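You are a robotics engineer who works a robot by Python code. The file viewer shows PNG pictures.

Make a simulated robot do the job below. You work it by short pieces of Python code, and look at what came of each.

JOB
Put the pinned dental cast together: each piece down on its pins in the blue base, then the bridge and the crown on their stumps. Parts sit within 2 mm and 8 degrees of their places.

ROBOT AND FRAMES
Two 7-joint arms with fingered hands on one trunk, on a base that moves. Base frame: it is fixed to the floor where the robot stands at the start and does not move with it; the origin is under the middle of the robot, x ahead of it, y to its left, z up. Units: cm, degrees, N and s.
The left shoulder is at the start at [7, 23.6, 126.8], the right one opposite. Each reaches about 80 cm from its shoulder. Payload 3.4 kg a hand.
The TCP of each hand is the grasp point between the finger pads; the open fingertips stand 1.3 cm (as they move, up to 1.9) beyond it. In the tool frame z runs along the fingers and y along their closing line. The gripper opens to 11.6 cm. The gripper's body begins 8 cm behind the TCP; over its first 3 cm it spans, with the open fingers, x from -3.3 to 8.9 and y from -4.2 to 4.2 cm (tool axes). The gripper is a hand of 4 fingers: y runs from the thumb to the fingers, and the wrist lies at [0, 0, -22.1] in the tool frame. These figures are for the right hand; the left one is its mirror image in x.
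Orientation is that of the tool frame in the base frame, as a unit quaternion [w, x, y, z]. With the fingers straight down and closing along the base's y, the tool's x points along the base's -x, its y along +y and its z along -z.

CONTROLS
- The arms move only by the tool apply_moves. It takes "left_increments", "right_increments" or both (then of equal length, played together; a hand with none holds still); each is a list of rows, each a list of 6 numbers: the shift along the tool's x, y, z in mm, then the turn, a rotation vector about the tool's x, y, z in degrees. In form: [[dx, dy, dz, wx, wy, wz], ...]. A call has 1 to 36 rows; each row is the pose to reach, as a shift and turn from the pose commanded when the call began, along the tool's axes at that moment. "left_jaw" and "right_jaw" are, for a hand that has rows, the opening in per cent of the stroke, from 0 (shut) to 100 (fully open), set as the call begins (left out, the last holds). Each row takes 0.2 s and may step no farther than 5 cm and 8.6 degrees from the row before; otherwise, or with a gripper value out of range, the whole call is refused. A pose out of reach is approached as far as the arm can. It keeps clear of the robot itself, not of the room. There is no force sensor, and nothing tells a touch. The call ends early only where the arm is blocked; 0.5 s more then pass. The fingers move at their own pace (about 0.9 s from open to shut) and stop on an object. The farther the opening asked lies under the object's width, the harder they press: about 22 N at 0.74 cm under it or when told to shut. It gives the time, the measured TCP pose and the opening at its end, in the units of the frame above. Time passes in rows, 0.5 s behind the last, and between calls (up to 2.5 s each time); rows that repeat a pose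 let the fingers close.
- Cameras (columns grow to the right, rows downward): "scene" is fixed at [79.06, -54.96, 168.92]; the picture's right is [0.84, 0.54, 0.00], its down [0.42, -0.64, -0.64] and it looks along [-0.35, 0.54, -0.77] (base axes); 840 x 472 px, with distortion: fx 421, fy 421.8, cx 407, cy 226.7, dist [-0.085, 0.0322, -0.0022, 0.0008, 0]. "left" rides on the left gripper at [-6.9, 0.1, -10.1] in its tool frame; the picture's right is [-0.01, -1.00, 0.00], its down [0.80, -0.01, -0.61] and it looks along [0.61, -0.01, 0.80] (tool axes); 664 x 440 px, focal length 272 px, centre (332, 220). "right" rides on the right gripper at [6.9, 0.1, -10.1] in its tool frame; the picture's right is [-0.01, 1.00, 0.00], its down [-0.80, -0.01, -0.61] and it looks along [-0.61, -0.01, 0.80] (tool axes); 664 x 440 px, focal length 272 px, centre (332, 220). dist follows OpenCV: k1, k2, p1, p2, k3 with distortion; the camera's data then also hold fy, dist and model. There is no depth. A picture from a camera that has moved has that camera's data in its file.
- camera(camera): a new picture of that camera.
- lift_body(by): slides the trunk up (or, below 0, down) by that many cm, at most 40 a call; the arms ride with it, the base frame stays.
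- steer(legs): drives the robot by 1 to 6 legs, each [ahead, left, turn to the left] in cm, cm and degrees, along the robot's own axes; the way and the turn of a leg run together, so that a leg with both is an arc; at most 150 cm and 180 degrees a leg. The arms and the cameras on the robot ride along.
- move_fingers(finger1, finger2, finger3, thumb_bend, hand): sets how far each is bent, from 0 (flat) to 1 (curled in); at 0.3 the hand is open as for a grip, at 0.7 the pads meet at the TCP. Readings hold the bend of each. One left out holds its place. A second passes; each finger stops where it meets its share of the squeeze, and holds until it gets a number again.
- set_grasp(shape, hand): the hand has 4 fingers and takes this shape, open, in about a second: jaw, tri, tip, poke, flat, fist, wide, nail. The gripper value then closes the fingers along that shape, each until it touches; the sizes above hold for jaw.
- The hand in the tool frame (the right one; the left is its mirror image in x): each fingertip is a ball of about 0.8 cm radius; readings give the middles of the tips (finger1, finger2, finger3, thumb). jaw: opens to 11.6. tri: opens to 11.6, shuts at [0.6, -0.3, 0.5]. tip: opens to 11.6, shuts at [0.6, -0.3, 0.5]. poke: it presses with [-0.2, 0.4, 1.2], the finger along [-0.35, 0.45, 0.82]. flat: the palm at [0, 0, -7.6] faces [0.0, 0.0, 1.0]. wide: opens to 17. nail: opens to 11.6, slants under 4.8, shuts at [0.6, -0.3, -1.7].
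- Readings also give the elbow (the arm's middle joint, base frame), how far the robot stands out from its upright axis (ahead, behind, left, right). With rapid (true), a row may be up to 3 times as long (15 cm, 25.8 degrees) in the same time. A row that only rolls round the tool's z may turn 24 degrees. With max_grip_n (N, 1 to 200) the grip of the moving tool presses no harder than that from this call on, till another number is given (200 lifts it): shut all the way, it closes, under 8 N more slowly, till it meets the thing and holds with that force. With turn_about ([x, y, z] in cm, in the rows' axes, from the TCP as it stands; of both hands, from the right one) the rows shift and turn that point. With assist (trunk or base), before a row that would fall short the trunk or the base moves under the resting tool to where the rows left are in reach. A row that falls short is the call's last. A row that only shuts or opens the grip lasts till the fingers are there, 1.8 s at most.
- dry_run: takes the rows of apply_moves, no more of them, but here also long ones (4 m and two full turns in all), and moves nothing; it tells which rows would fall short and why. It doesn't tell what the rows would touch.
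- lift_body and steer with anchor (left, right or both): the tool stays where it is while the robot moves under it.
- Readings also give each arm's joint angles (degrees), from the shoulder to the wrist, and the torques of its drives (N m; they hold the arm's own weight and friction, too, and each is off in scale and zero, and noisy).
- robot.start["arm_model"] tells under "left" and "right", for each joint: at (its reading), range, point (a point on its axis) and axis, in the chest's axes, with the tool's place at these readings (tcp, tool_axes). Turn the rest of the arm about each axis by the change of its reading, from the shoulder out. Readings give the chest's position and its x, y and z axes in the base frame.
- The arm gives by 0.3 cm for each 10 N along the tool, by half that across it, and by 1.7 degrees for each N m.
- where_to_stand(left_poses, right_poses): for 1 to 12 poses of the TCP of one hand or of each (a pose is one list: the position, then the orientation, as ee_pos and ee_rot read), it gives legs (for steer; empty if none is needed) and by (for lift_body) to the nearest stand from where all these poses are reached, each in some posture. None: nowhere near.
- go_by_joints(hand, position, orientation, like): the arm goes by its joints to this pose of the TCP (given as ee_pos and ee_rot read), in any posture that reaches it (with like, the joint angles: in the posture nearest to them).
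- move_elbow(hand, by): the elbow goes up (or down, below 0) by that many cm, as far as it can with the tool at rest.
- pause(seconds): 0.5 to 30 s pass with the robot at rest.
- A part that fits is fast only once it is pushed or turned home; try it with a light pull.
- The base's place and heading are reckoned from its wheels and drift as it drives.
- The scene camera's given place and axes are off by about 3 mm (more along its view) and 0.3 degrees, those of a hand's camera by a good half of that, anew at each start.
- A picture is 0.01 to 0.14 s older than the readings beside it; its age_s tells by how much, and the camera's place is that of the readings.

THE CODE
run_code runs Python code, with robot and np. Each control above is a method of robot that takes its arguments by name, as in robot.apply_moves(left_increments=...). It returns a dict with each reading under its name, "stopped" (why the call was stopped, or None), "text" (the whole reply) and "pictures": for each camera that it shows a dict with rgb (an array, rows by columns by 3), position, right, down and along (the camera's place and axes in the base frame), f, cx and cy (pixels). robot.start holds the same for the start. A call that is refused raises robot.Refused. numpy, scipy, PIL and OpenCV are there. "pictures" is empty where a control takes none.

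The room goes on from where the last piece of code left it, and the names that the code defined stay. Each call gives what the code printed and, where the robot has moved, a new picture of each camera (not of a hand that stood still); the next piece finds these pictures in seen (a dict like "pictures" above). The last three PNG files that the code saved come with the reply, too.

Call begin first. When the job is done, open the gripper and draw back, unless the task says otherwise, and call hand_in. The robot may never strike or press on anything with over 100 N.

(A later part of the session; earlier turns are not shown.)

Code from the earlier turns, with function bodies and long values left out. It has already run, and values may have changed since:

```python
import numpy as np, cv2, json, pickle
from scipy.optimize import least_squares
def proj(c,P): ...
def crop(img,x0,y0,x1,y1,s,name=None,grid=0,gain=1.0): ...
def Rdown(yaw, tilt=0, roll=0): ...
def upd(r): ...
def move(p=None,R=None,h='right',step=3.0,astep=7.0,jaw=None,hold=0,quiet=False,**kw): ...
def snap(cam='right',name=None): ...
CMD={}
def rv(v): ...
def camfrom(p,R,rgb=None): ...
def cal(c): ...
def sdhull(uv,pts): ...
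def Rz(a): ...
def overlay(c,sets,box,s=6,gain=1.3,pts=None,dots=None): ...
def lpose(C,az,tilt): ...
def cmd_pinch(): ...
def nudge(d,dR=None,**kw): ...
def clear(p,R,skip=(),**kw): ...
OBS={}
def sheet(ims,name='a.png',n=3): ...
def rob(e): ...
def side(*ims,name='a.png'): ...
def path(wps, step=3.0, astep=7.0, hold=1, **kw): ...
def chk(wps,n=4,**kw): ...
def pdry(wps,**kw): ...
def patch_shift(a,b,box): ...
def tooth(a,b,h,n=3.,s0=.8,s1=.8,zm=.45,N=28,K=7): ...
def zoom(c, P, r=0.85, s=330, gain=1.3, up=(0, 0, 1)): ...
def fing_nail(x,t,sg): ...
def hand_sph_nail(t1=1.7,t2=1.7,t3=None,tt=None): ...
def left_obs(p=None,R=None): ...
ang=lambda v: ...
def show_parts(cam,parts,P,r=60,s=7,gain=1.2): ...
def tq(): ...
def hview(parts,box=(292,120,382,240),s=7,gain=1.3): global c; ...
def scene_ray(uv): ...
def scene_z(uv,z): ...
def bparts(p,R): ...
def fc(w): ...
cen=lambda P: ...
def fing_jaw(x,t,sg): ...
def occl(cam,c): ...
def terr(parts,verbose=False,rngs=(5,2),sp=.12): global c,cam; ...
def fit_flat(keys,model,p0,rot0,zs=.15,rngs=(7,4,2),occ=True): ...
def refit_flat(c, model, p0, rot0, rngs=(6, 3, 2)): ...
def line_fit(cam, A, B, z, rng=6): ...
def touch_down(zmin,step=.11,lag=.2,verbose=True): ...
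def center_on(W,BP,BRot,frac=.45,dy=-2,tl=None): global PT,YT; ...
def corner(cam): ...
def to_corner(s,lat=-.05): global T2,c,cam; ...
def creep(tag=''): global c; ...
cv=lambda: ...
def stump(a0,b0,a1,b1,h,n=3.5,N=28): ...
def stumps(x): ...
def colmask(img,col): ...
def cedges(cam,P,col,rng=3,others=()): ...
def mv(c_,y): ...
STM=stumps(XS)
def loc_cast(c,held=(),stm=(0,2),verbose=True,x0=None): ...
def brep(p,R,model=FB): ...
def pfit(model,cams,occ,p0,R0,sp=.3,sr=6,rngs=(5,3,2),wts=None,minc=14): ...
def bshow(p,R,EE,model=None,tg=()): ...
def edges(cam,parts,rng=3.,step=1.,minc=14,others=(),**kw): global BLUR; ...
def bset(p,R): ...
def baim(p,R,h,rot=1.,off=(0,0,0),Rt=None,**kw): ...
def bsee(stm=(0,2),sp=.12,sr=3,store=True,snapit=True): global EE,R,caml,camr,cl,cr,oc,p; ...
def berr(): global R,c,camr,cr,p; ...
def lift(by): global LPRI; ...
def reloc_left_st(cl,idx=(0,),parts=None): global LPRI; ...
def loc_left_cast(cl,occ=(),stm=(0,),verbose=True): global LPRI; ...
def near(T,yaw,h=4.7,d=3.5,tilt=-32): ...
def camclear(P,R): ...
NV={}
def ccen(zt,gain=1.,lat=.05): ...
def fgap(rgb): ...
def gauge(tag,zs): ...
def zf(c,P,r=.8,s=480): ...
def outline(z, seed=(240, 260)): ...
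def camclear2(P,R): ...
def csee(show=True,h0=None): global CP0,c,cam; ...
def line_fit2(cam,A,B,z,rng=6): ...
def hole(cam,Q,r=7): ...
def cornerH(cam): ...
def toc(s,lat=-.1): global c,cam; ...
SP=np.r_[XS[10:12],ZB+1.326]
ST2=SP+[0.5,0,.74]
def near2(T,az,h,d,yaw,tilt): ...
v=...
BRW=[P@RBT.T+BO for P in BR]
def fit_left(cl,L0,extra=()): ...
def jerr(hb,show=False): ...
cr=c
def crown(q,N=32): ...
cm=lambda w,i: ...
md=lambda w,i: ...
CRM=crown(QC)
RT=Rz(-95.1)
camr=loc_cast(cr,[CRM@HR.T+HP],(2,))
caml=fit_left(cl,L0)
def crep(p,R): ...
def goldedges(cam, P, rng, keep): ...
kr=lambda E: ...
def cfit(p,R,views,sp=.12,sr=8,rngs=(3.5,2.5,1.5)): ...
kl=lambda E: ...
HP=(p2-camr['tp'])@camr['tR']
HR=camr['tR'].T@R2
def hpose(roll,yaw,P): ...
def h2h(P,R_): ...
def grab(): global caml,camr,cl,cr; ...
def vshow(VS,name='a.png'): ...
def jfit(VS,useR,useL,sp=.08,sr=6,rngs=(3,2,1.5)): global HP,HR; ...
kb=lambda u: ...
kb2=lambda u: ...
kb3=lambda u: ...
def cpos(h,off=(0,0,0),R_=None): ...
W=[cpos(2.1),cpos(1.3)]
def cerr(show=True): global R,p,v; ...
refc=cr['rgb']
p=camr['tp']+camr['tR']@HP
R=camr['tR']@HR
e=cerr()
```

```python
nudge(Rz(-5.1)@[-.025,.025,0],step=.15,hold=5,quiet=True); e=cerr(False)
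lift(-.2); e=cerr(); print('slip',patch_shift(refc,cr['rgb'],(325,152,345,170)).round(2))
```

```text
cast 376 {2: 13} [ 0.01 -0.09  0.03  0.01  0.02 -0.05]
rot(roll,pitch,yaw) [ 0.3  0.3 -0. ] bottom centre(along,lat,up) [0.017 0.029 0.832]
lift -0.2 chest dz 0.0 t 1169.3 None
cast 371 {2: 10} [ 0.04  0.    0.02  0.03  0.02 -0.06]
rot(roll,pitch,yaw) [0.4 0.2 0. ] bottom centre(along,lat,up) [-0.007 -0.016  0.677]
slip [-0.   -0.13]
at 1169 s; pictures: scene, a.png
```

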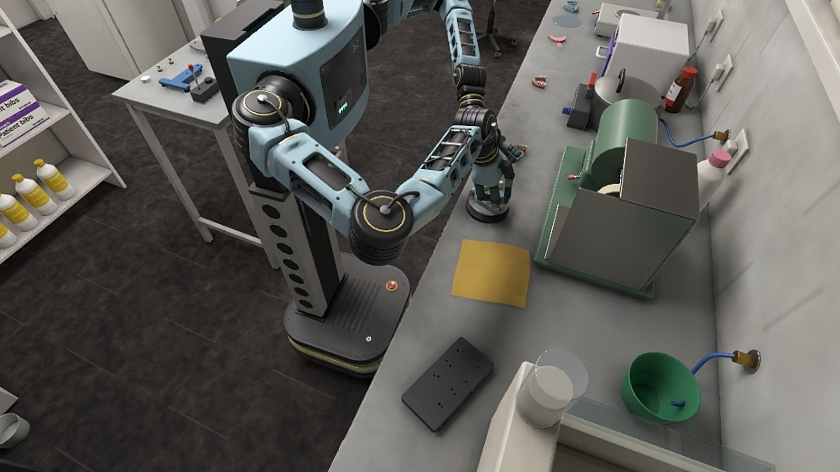

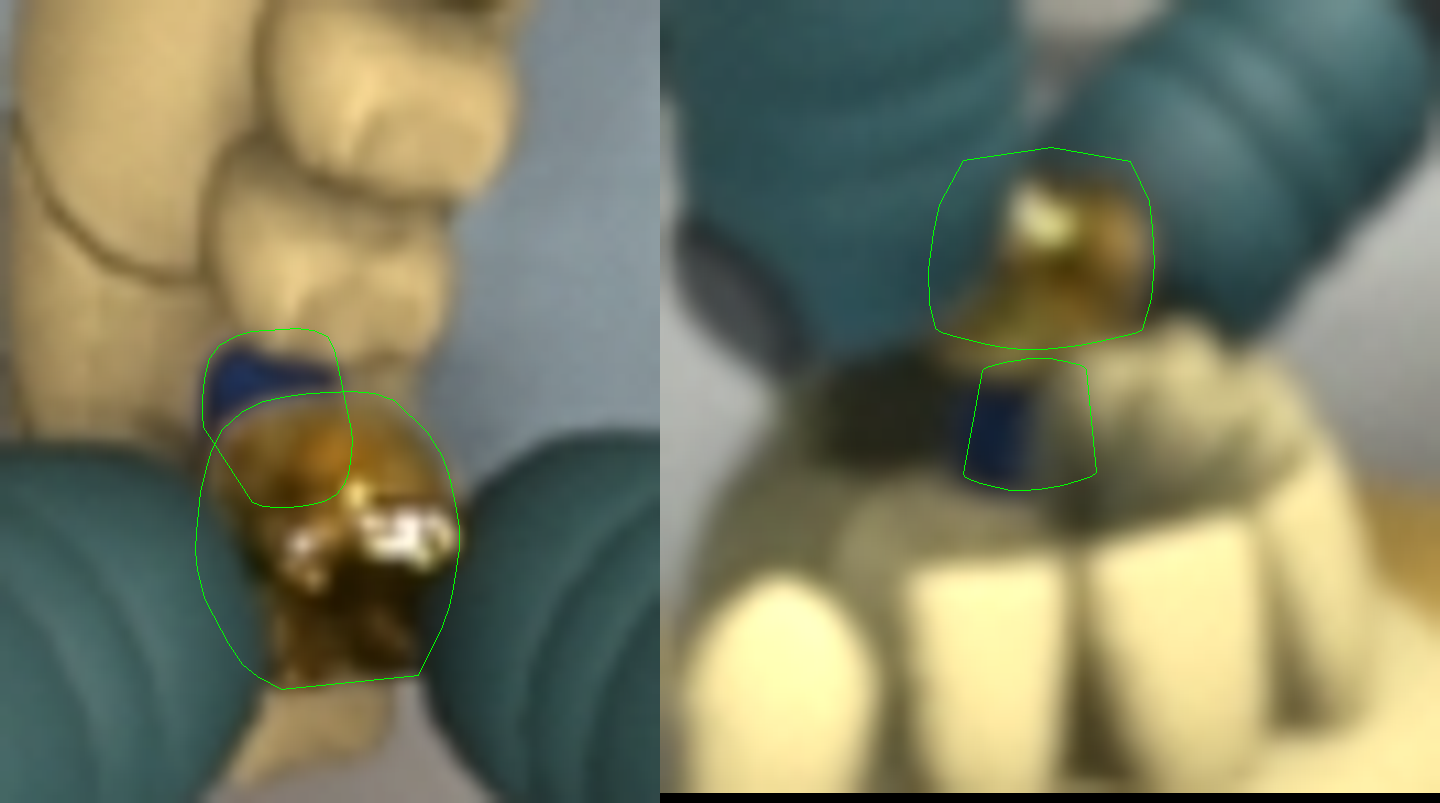

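```python
refc=cr['rgb']
for i in range(3):
    lift(-.13); e=cerr(); s_=patch_shift(refc,cr['rgb'],(325,152,345,170)); print('slip',s_.round(2),tq()[:4])
    if abs(s_).max()>.5: break
```

```text
lift -0.13 chest dz 0.0 t 1169.9 None
cast 360 {2: 8} [ 0.11 -0.17  0.03  0.03  0.01 -0.06]
rot(roll,pitch,yaw) [ 0.4  0.3 -0. ] bottom centre(along,lat,up) [-0.     0.022  0.499]
slip [-0.03  0.  ] [10.73 -1.04  6.13  1.29]
lift -0.13 chest dz -0.47 t 1170.9 None
cast 367 {2: 3} [ 0.06 -0.03  0.05  0.02  0.01 -0.03]
rot(roll,pitch,yaw) [0.4 0.3 0. ] bottom centre(along,lat,up) [-0.025 -0.012  0.374]
slip [-0.02 -0.04] [10.9  -0.15  6.35  1.6 ]
lift -0.13 chest dz 0.0 t 1171.6 None
cast 357 {2: 0} [ 0.08 -0.12  0.05  0.   -0.01 -0.01]
rot(roll,pitch,yaw) [0.3 0.3 0.1] bottom centre(along,lat,up) [-0.031  0.02   0.244]
slip [0.03 0.02] [10.7  -0.93  6.19  1.15]
at 1172 s; pictures: scene, right, left, a.png
```

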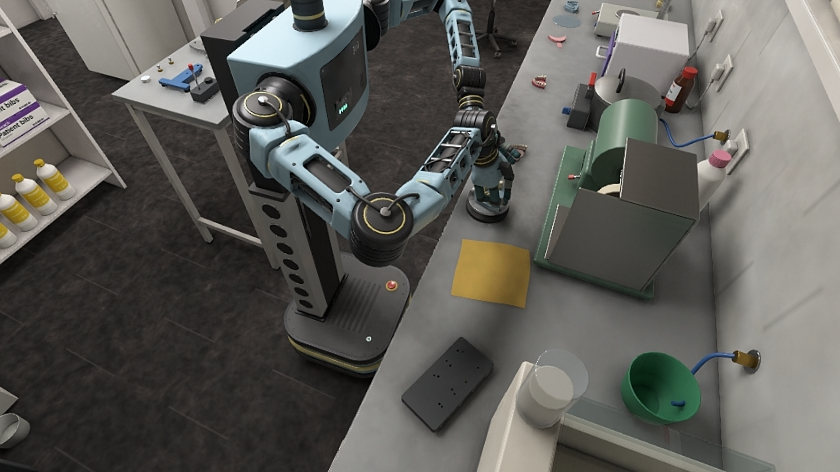

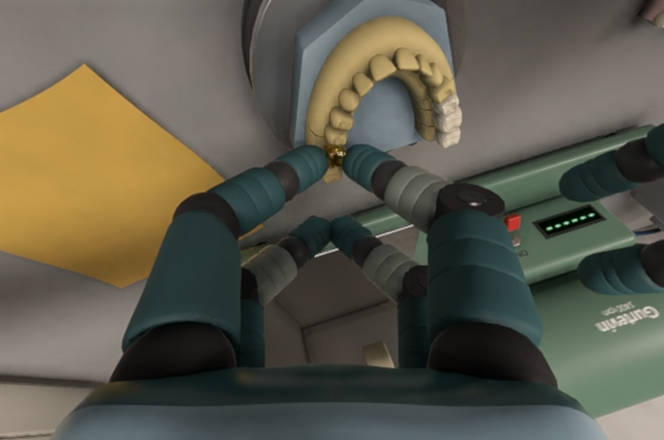

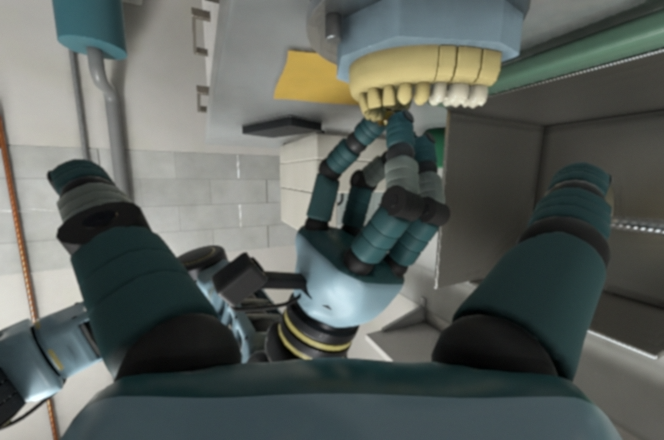

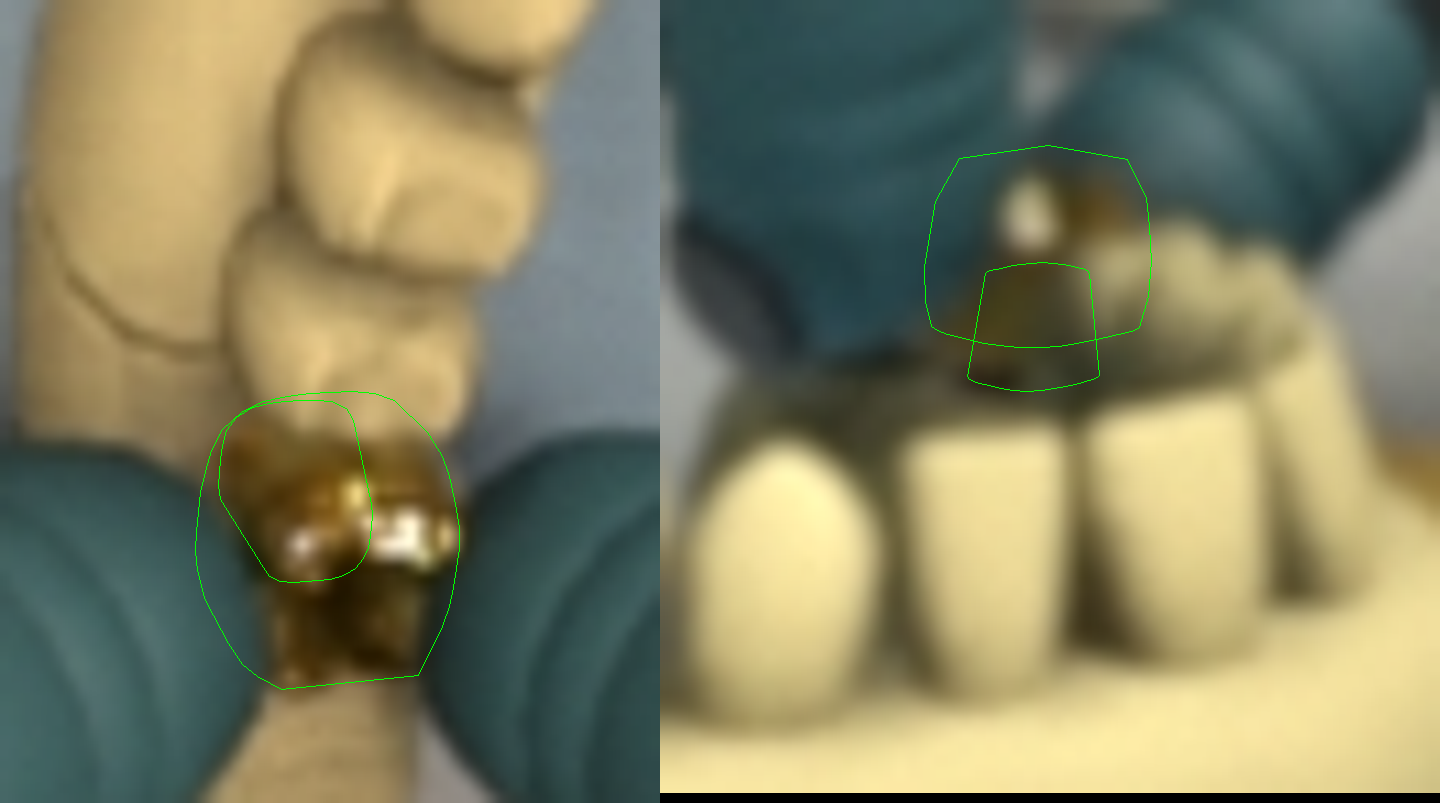

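```python
for i in range(3):
    lift(-.11); e=cerr(); s_=patch_shift(refc,cr['rgb'],(325,152,345,170)); print('slip',s_.round(2),tq()[:4])
    if abs(s_).max()>.5 or e[2]<.0: break
```

```text
lift -0.11 chest dz -0.2 t 1172.2 None
cast 365 {2: 0} [-0.01 -0.08  0.02 -0.   -0.   -0.  ]
rot(roll,pitch,yaw) [0.3 0.3 0.1] bottom centre(along,lat,up) [ 0.007 -0.003  0.159]
slip [-0.01 -0.04] [11.51 -0.21  6.52  1.32]
lift -0.11 chest dz 0.06 t 1172.8 None
cast 367 {2: 0} [ 0.02 -0.08  0.07  0.01 -0.   -0.01]
rot(roll,pitch,yaw) [0.4 0.3 0.1] bottom centre(along,lat,up) [-0.006 -0.006  0.026]
slip [-0.02  0.34] [10.32 -0.1   5.91  1.72]
lift -0.11 chest dz -0.31 t 1173.8 None
cast 354 {2: 0} [ 0.05 -0.07 -0.05 -0.01 -0.02 -0.01]
rot(roll,pitch,yaw) [0.4 0.3 0. ] bottom centre(along,lat,up) [-0.019 -0.007 -0.031]
slip [0.8  1.23] [10.78 -1.33  5.89  1.23]
at 1174 s; pictures: scene, left, a.png
```

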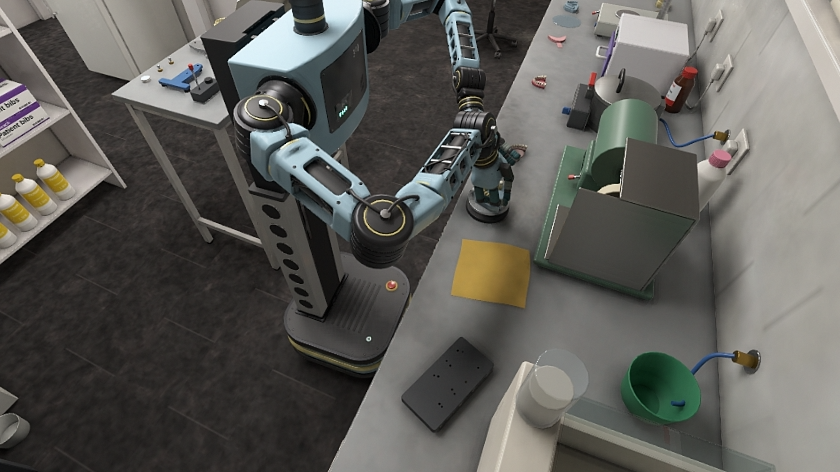

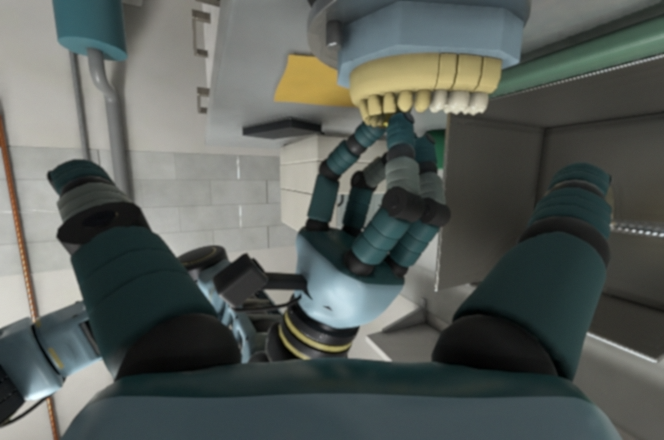

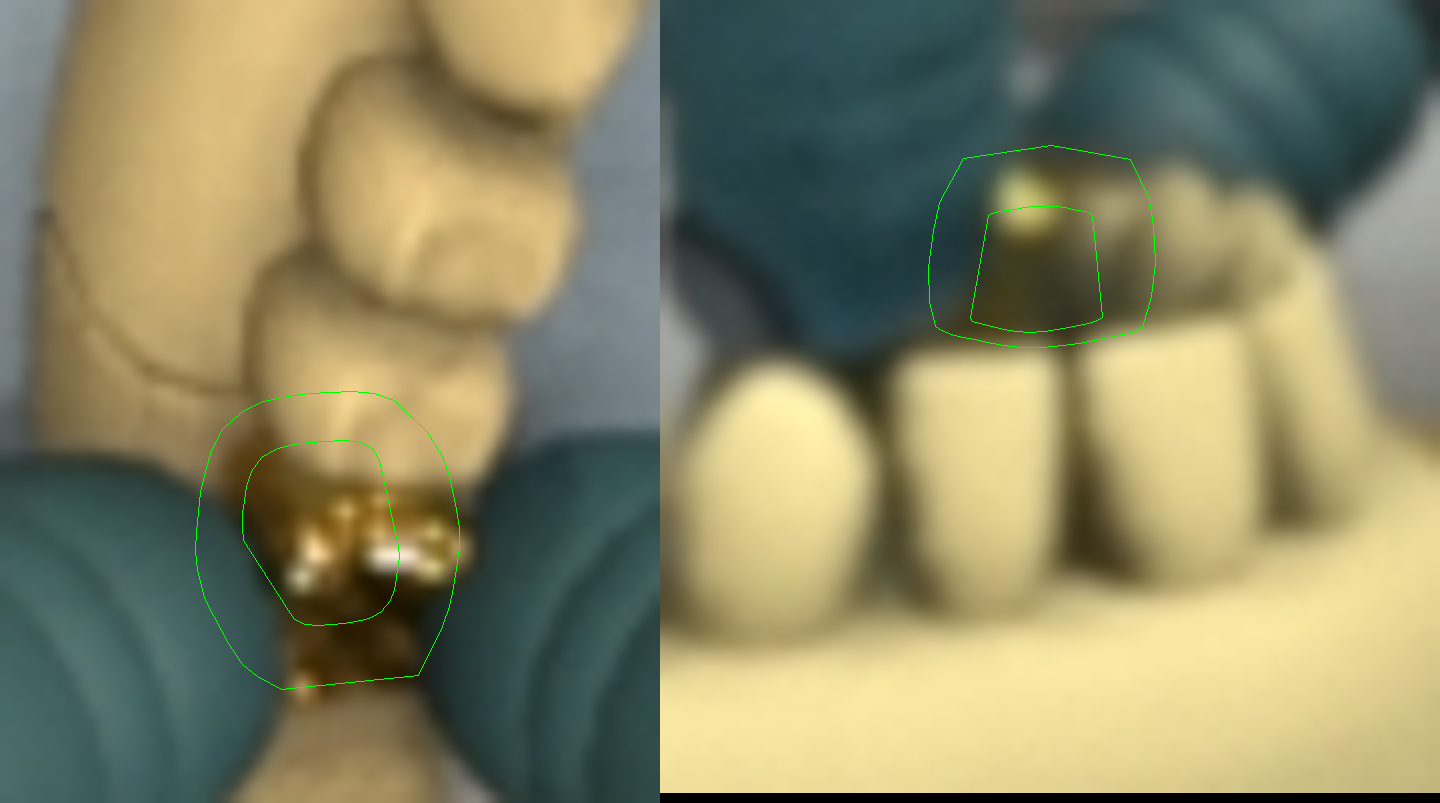

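```python
p_,R_=CMD['right']; print(clear(p_,R_,t1=1.8,t2=1.8,skip=('crown',)))
move(jaw=16,hold=7); cr=snap('right'); a_=crop(cr['rgb'],294,110,374,200,8,gain=1.2)
nudge([0,0,2.5],step=.4,hold=3); cr=snap('right'); cl=snap('left')
side(a_,crop(cl['rgb'],350,85,430,150,11,gain=1.2).rotate(180),name='a.png')
```

```text
{'stand': 1.82, 'base': 0.39, 'L2': 2.38, 'L1': 2.32, 'R2': 0.31, 'R1': 0.3, 'arch': 0.53, 'bridge': 2.29}
right t 1176.2 at [59.7  13.48 98.07] err [-0.09  0.03  0.13] rot err [-0.27 -0.17 -0.2 ] w 1.92
right t 1178.3 at [ 59.86  13.55 100.66] err [0.07 0.1  0.22] rot err [-0.27 -0.17 -0.2 ] w 1.92
at 1178 s; pictures: scene, right, a.png
```

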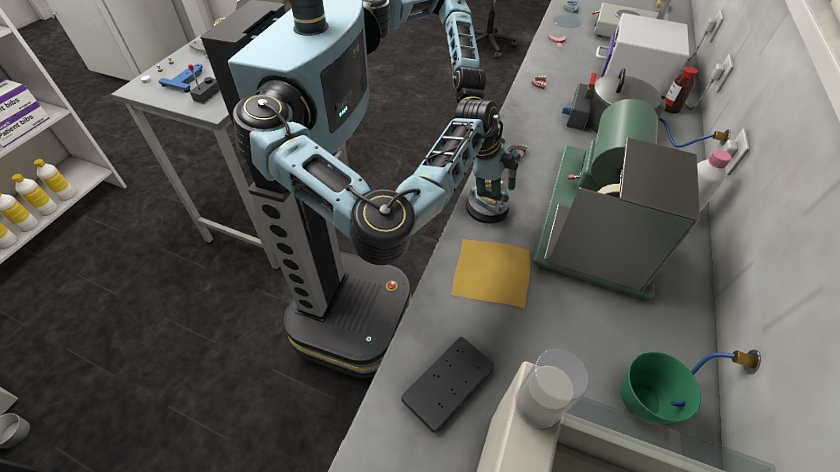

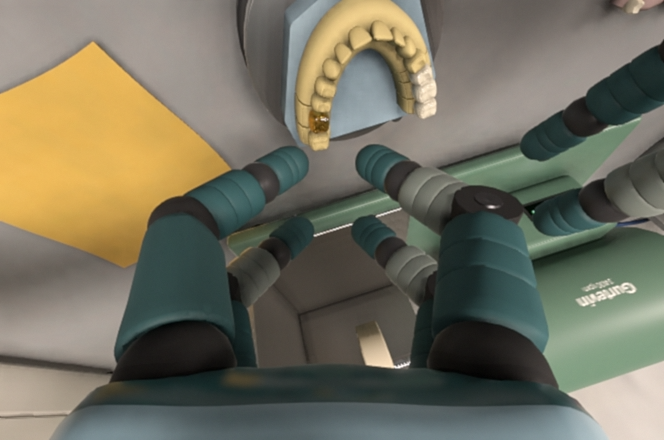

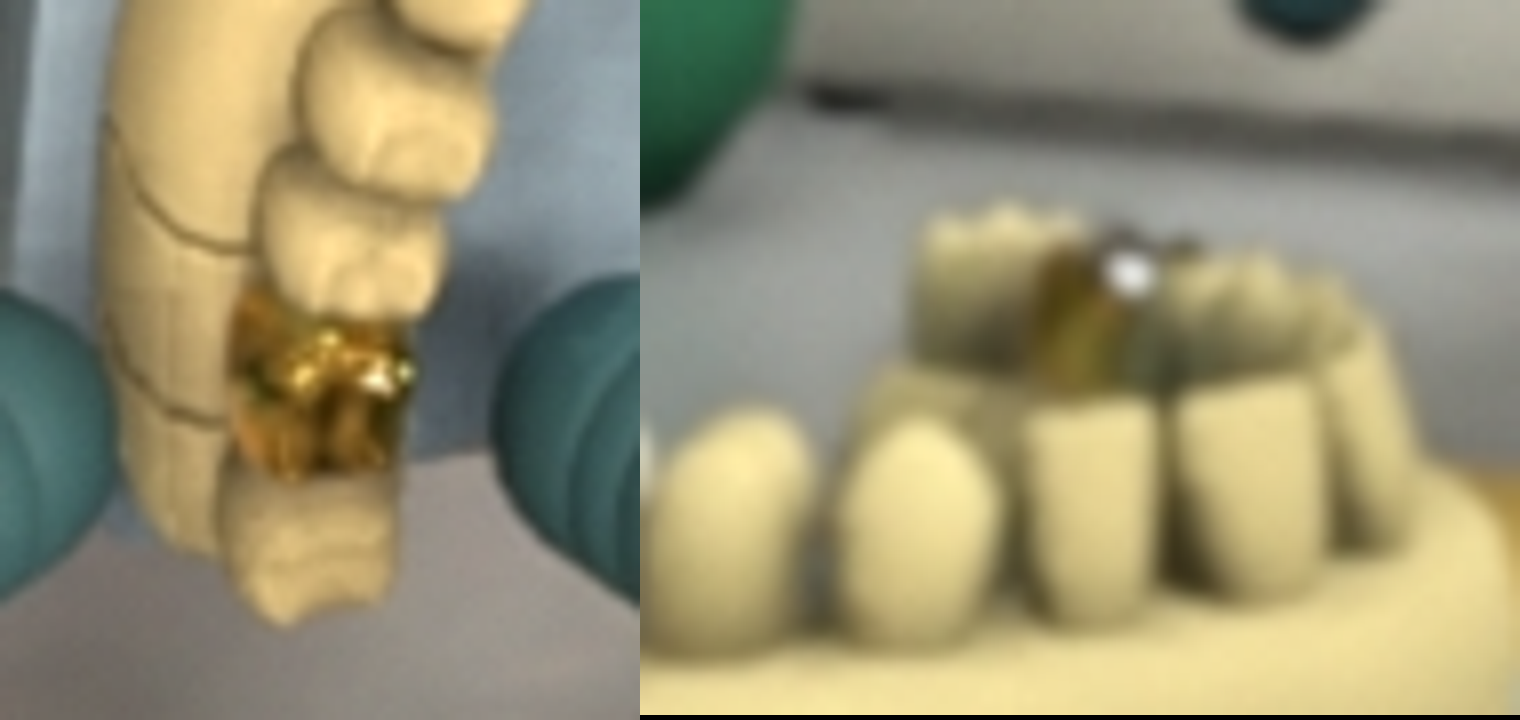

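```python
OBS['crown']=CRM@RT.T+SP
pa,Ra=lpose((41,35,109),-60,50); move(pa,Ra,h='left',step=1.2,astep=3)
p2_,R2_=lpose((38,54,124),-75,30); move(p2_,R2_,h='left',step=2.5,astep=5,hold=1); left_obs()
cur=(cmd_pinch(),CMD['right'][1]); W=[(cur[0]+[0,0,3],cur[1]),(np.array([63,4,106.]),Rdown(20,-20))]; chk([cur]+W,n=3,t1=1.8,t2=1.8)
path(W,step=1.5,astep=4)
move(jaw=30,max_grip_n=200,quiet=True); upd(robot.set_grasp(shape='nail',hand='right')); move(jaw=16,hold=6)
hand_sph=hand_sph_nail; PIN=np.array([1.88,0,-1.82]); FING=fing_nail
cur=(cmd_pinch(),CMD['right'][1])
W=[near2(ST2,85,8,7,65,-45),near2(ST2,85,3.6,8.5,70,-50),near2(ST2,85,2.0,11,70,-58)]
chk([cur]+W,n=3); print([camclear2(*w) for w in W]); pdry(W,step=2); print([proj(camfrom(w[0]-w[1]@PIN,w[1]),SP).round() for w in W])
```

```text
left t 1181.0 at [ 46.92  24.24 107.7 ] err [-0.25 -0.27 -0.09] rot err [-0.06  0.16 -0.17] w 17.06
left t 1183.5 at [ 40.9   43.12 118.74] err [-0.05 -0.26  0.04] rot err [-0.25 -0.01  0.13] w 17.06
[ 58.1  13.7 101. ] {'R2': 2.48}
[ 58.1  13.7 102.5] {}
[ 60.5   8.8 104.2] {}
[ 63.   4. 106.] {}
t 1186.1 err [-0.01  0.07 -0.12] w 1.92 [85.2, 37.4, -78.9, 110.6, 70.9, -90.7, -25.0]
right t 1190.7 at [ 64.45   4.63 107.31] err [-0.06  0.08  0.17] rot err [-0.09 -0.01 -0.25] w 1.78
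[ 62.1   9.5 105.6] {}
[ 61.8  15.3 102.9] {}
[ 61.4  14.8 101.1] {}
[61.  14.3 99.4] {'crown': 1.66, 'R2': 1.32, 'R1': 1.97, 'arch': 1.68}
[60.9 13.1 99.2] {'crown': 1.38, 'R2': 1.05, 'R1': 1.67, 'arch': 1.41}
[60.8 11.9 99.1] {'crown': 1.47, 'R2': 1.14, 'R1': 1.78, 'arch': 1.56}
[{}, {}, {}]
12 every row is in reach | right fingertips at the last pose, as now bent (base frame): [[59.2, 12.5, 99.1], [59.9, 14.4, 102.3], [63.1, 13.3, 102.3], [62.4, 11.4, 99.1]]
[array([[435., -63.]]), array([[421.,  90.]]), array([[422., 121.]])]
at 1191 s; pictures: scene, right, left
```

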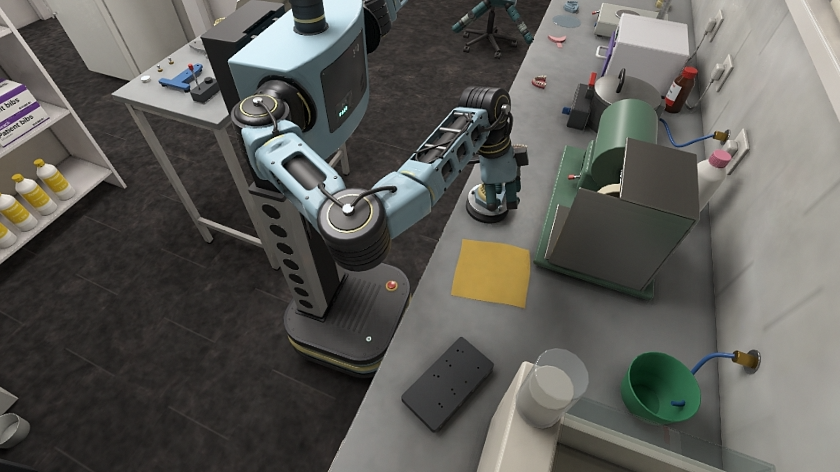

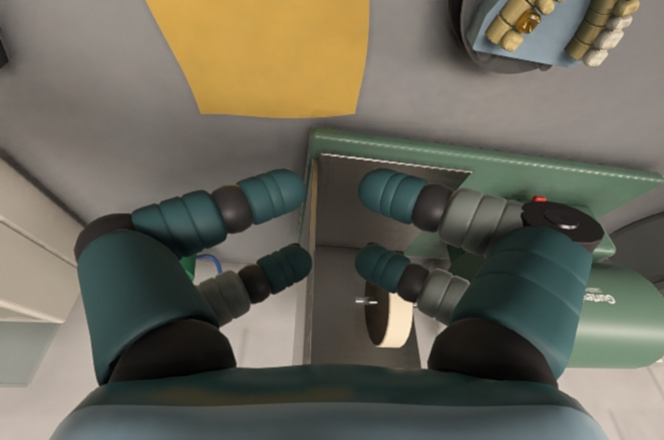

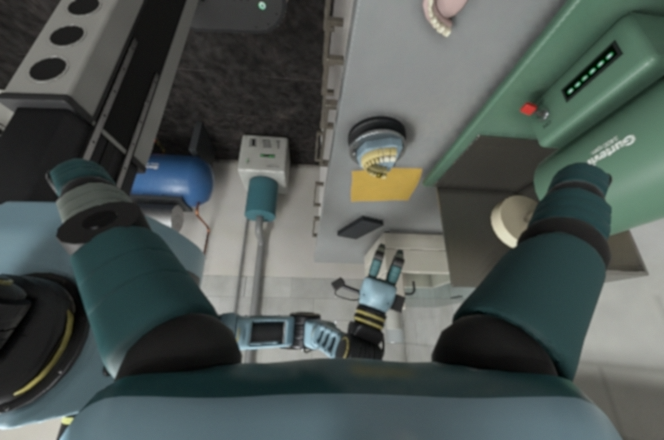

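```python
W=[near2(ST2,85,8,8,65,-45),near2(ST2,85,3.6,8.5,70,-54)]
chk([cur]+W,n=3)
path(W[:1],step=2,astep=4); path(W[1:],step=.7,hold=3); NV['f85']=snap('right')
path([near2(ST2,85,9,5,70,-20)],step=1.2,astep=4,hold=3); NV['f85top']=snap('right')
sheet([zoom(cal(NV['f85']),SP+[-.3,0,-.2],r=2.3,s=750,gain=1.1),zoom(cal(NV['f85top']),SP+[0,0,.3],r=2.0,s=750,gain=1.1)],'a.png',2)
```

```text
[ 62.    9.  105.6] {}
[ 61.8  14.3 102.9] {}
[ 61.4  14.3 101.5] {}
[ 61.   14.3 100. ] {'crown': 2.29, 'R2': 1.98, 'arch': 2.29}
t 1193.9 err [-0.02  0.03  0.21] w 1.78 [73.8, 37.0, -83.9, 111.4, 55.7, -50.3, -60.3]
t 1195.5 err [-0.04 -0.01  0.18] w 1.78 [66.7, 41.6, -85.2, 112.7, 49.3, -35.5, -64.7]
t 1198.0 err [-0.13  0.01  0.07] w 1.78 [82.8, 19.2, -89.9, 91.4, 77.1, -68.7, -73.0]
at 1198 s; pictures: scene, right, a.png
```

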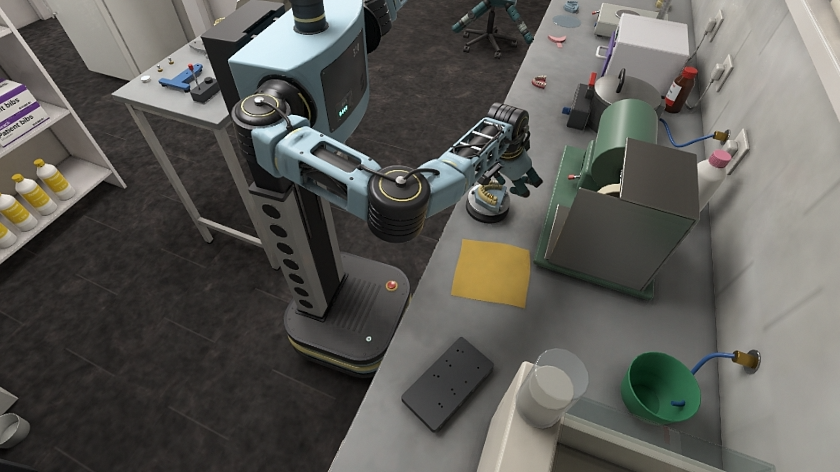

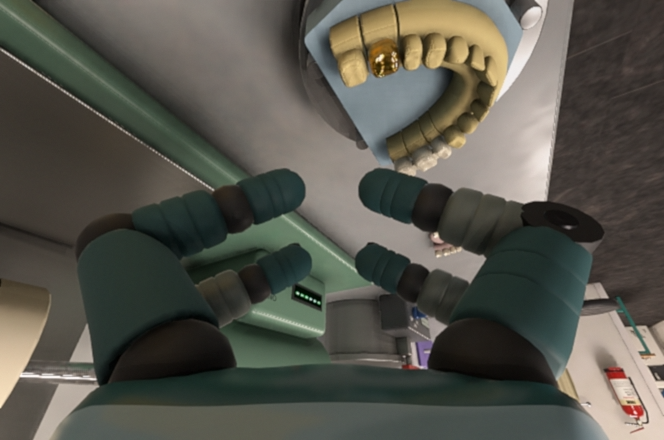

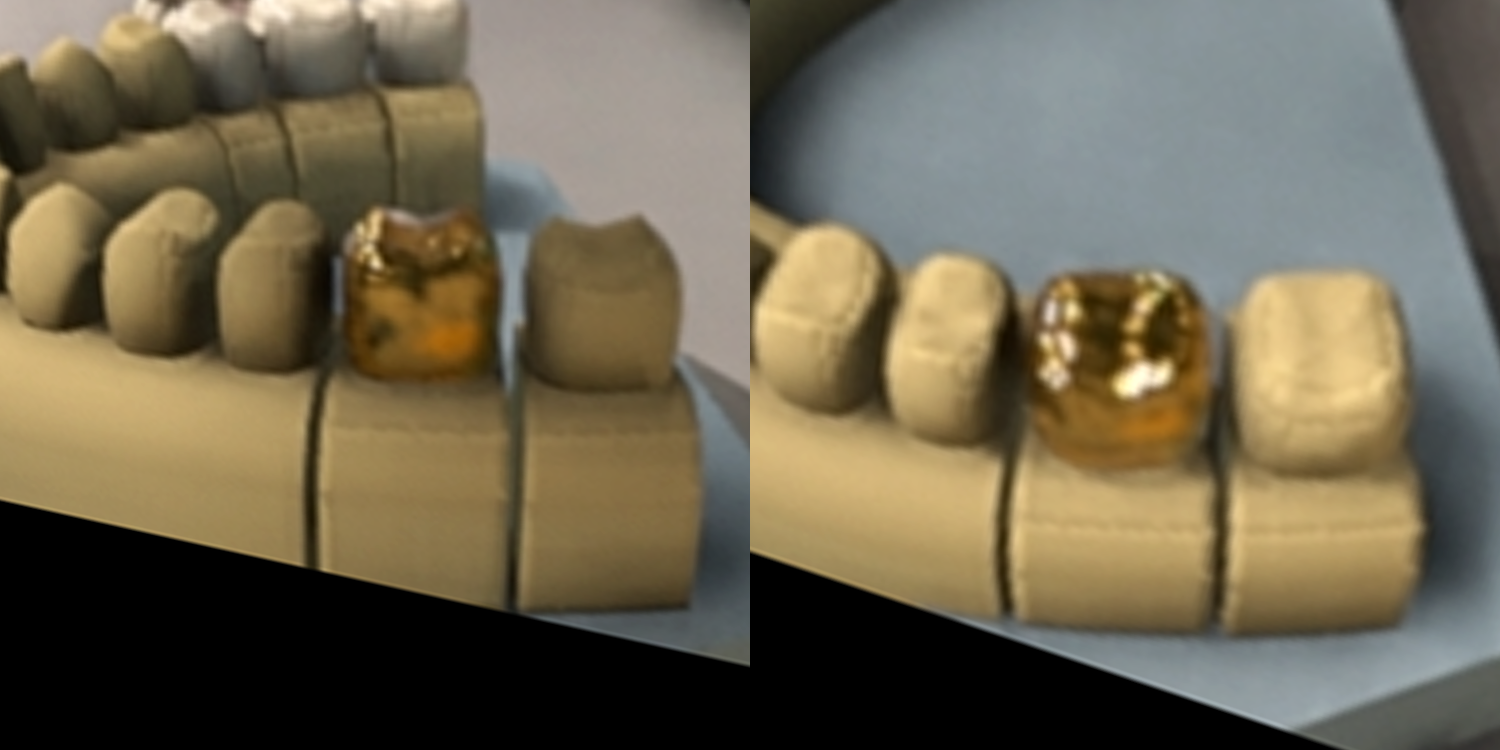

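```python
CC=np.array([56.3,16.2,97.2]); cur=(cmd_pinch(),CMD['right'][1])
W=[near(ST2,35,10,6,-25),near(ST2,-5,7.5,6.5,-30),near2(CC,12,3.5,13,12,-55),near2(CC,12,13,0.5,12,18)]
chk([cur]+W,n=3); print([camclear2(*w) for w in W]); pdry(W,step=3)
```

```text
[ 60.4  15.4 101. ] {}
[ 60.1  14.9 101.9] {}
[ 60.2  14.2 101. ] {}
[ 60.4  13.5 100.1] {'R2': 2.13}
[ 56.7  14.5 100.1] {'crown': 1.85, 'R2': 2.23, 'R1': 2.18, 'arch': 1.62}
[ 53.1  15.4 100.1] {'arch': 1.91}
[ 55.5  15.9 100.4] {'arch': 1.96}
[ 58.   16.5 100.8] {}
[{}, {}, {}, {}]
28 every row is in reach | right fingertips at the last pose, as now bent (base frame): [[57.5, 18.1, 100.7], [61.0, 18.8, 99.6], [61.7, 15.5, 99.6], [58.2, 14.8, 100.7]]
at 1198 s; pictures: scene
```

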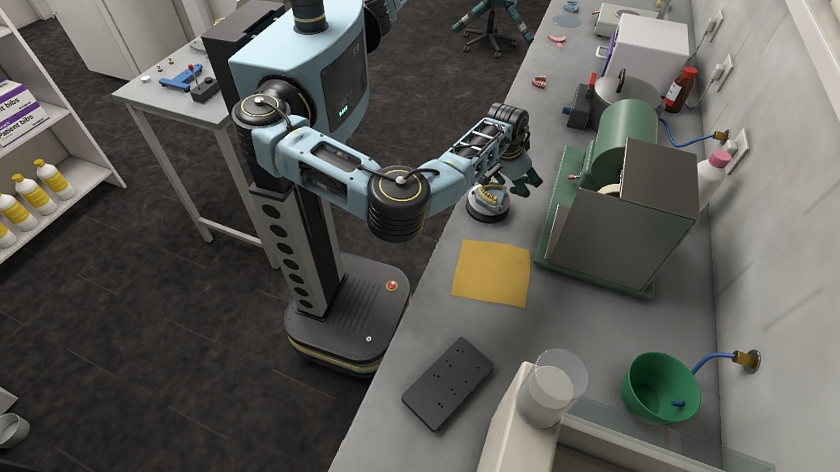

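```python
W=[near(ST2,35,10,6,-25),near(ST2,-5,8,7,-30),near2(CC,5,13,4,5,-10),near2(CC,12,14.5,0.5,12,18)]
path(W[:2],step=1.5,astep=5,hold=3); NV['f-5']=snap('right')
path(W[2:],step=1.2,astep=4,hold=3); NV['ftop']=snap('right')
c_=loc_cast(NV['ftop'],[],()); 
sheet([zoom(cal(NV['f-5']),SP+[0,0,.3],r=2.0,s=750,gain=1.1),zoom(c_,np.array([56.3,16.4,96.5]),r=4.6,s=750,gain=1.1,up=(1,0,0))],'a.png',2)
u=proj(c_,np.array([56.5,16.4,96.5]))[0].astype(int); overlay(c_,BRW+[CRM@RT.T+SP],(u[0]-110,max(0,u[1]-95),u[0]+110,u[1]+85),6,gain=1.1).save('b.png')
```

```text
t 1202.1 err [-0.05 -0.09  0.07] w 1.78 [82.5, 12.9, -92.2, 98.4, 52.9, -94.8, 13.9]
t 1206.2 err [-0.15  0.03  0.13] w 1.78 [78.7, -3.0, -77.0, 52.3, 87.6, -103.5, -32.6]
cast 292 {} [ 0.11 -0.06  0.02 -0.01 -0.02 -0.01]
at 1206 s; pictures: scene, right, a.png, b.png
```

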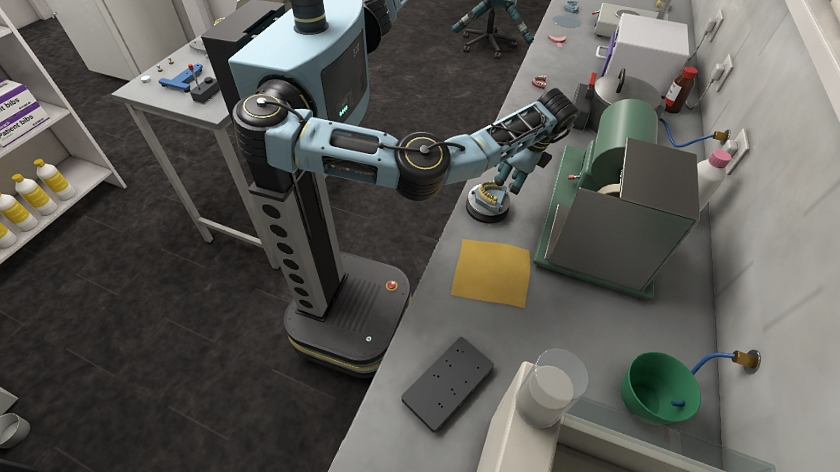

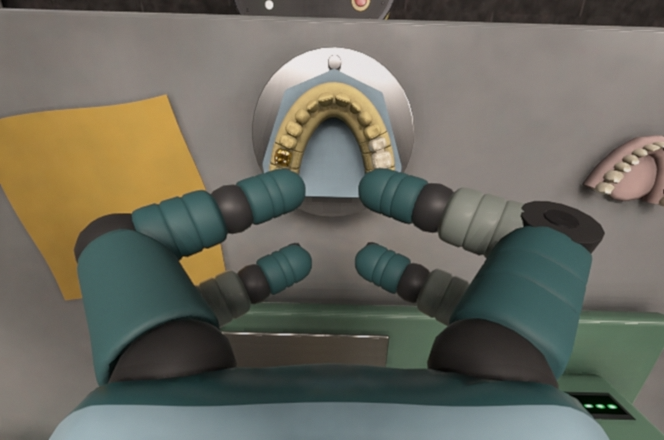

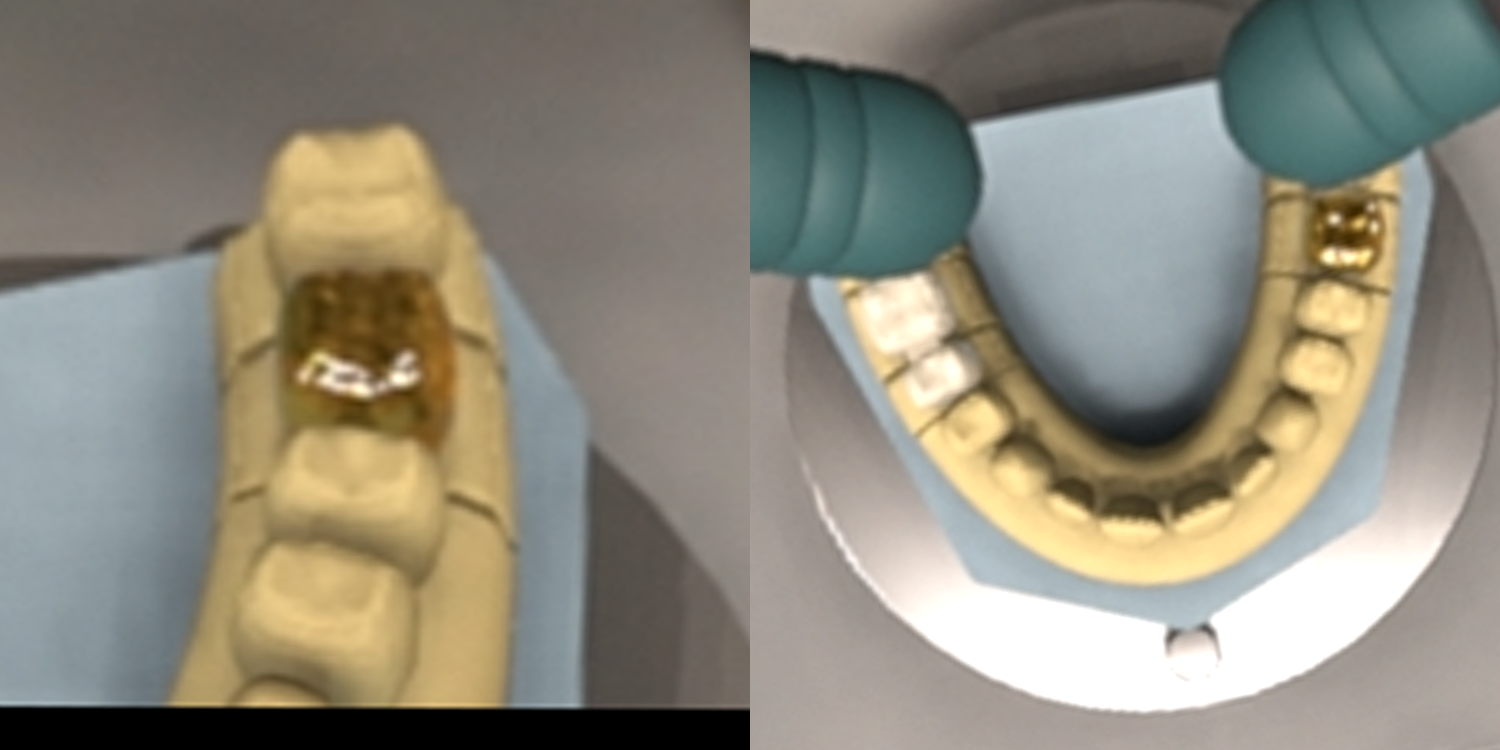

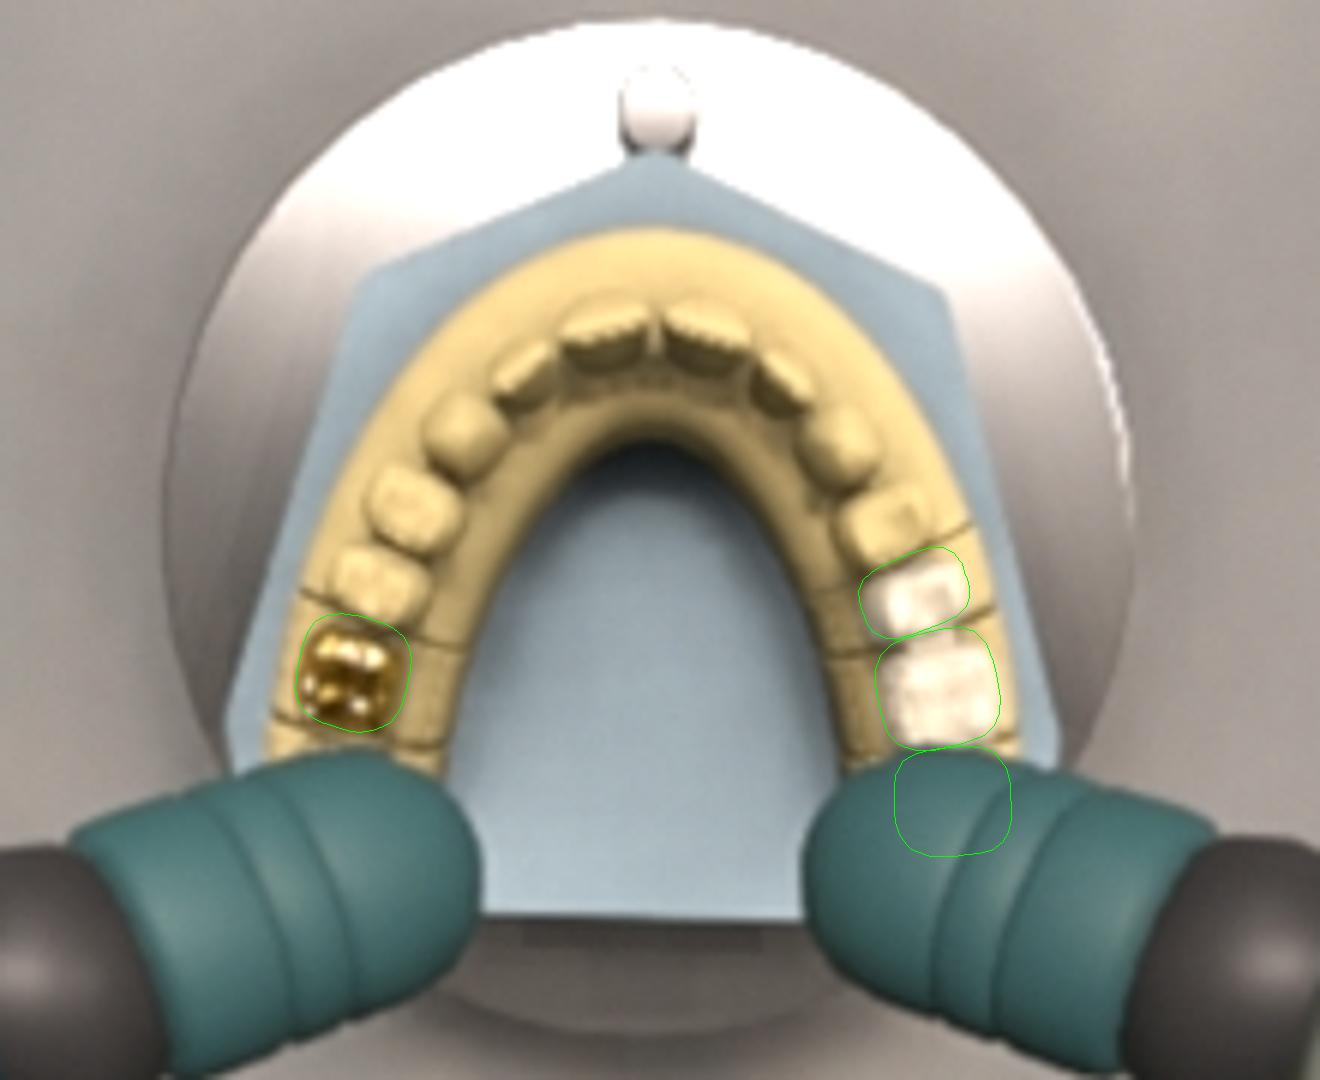

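```python
KS=['f85','f85top','f-5','ftop']; CM=[]
import io,contextlib
for k in KS:
    CM.append(cal(NV[k]))
NB=[tooth(.465,.30,.75,3,.85,.85,.4)@Rz(-105).T+[56.95,13.95,SP[2]]]
def ffit(yaw0):
    w=np.r_[0,0,yaw0,np.zeros(12)]
    md=lambda w,i: CRM@(rv(Rz(-5.1)@w[:3])@RT).T+SP+w[3+3*i:6+3*i]
    for rng in(6,4,2.5,2):
        E=[edges(CM[i],[md(w,i)],rng,1.,minc=10,others=NB if i==2 else ()) for i in range(4)]
        f=lambda w:np.concatenate([.5*rob(sdhull(proj(CM[i],md(w,i)),E[i])[0]/.45) for i in range(4)]+[w[3:]/.09,w[:3]/15])
        s=least_squares(f,w,x_scale=[3]*3+[.1]*12,max_nfev=20); w=s.x
    print('roll,pitch,yaw',w[:3].round(1),'sd',np.sqrt(np.diag(np.linalg.inv(s.jac.T@s.jac)))[:3].round(1),'cost',round(s.cost,1),[len(e) for e in E],w[3:].reshape(4,3).round(2).tolist()); return w,md,E
for y0 in(-8,8,0): w,md,E=ffit(y0)
ims=[]
for i in range(4):
    u=proj(CM[i],SP+[0,0,.37])[0].astype(int); ims.append(np.array(overlay(CM[i],[md(w,i)],(u[0]-30,u[1]-30,u[0]+30,u[1]+30),9,gain=1.2,pts=E[i])))
sheet(ims,'a.png',2)
```

```text
roll,pitch,yaw [-2.2 -3.1 -3.3] sd [1.3 1.  1.2] cost 63.9 [123, 80, 80, 46] [[-0.03, -0.18, 0.06], [0.11, -0.12, 0.02], [0.07, 0.03, -0.03], [-0.26, 0.08, -0.08]]
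roll,pitch,yaw [-2.2 -2.7 -2.7] sd [1.3 1.  1.3] cost 61.1 [123, 80, 79, 41] [[-0.03, -0.19, 0.06], [0.1, -0.12, 0.05], [0.07, 0.03, -0.03], [0.29, 0.06, -0.0]]
roll,pitch,yaw [-1.3 -3.4 -2.8] sd [1.4 1.  1.3] cost 71.3 [124, 85, 81, 45] [[-0.02, -0.14, 0.05], [0.11, -0.12, 0.03], [0.06, 0.04, -0.02], [-0.27, 0.12, -0.08]]
at 1206 s; pictures: a.png
```

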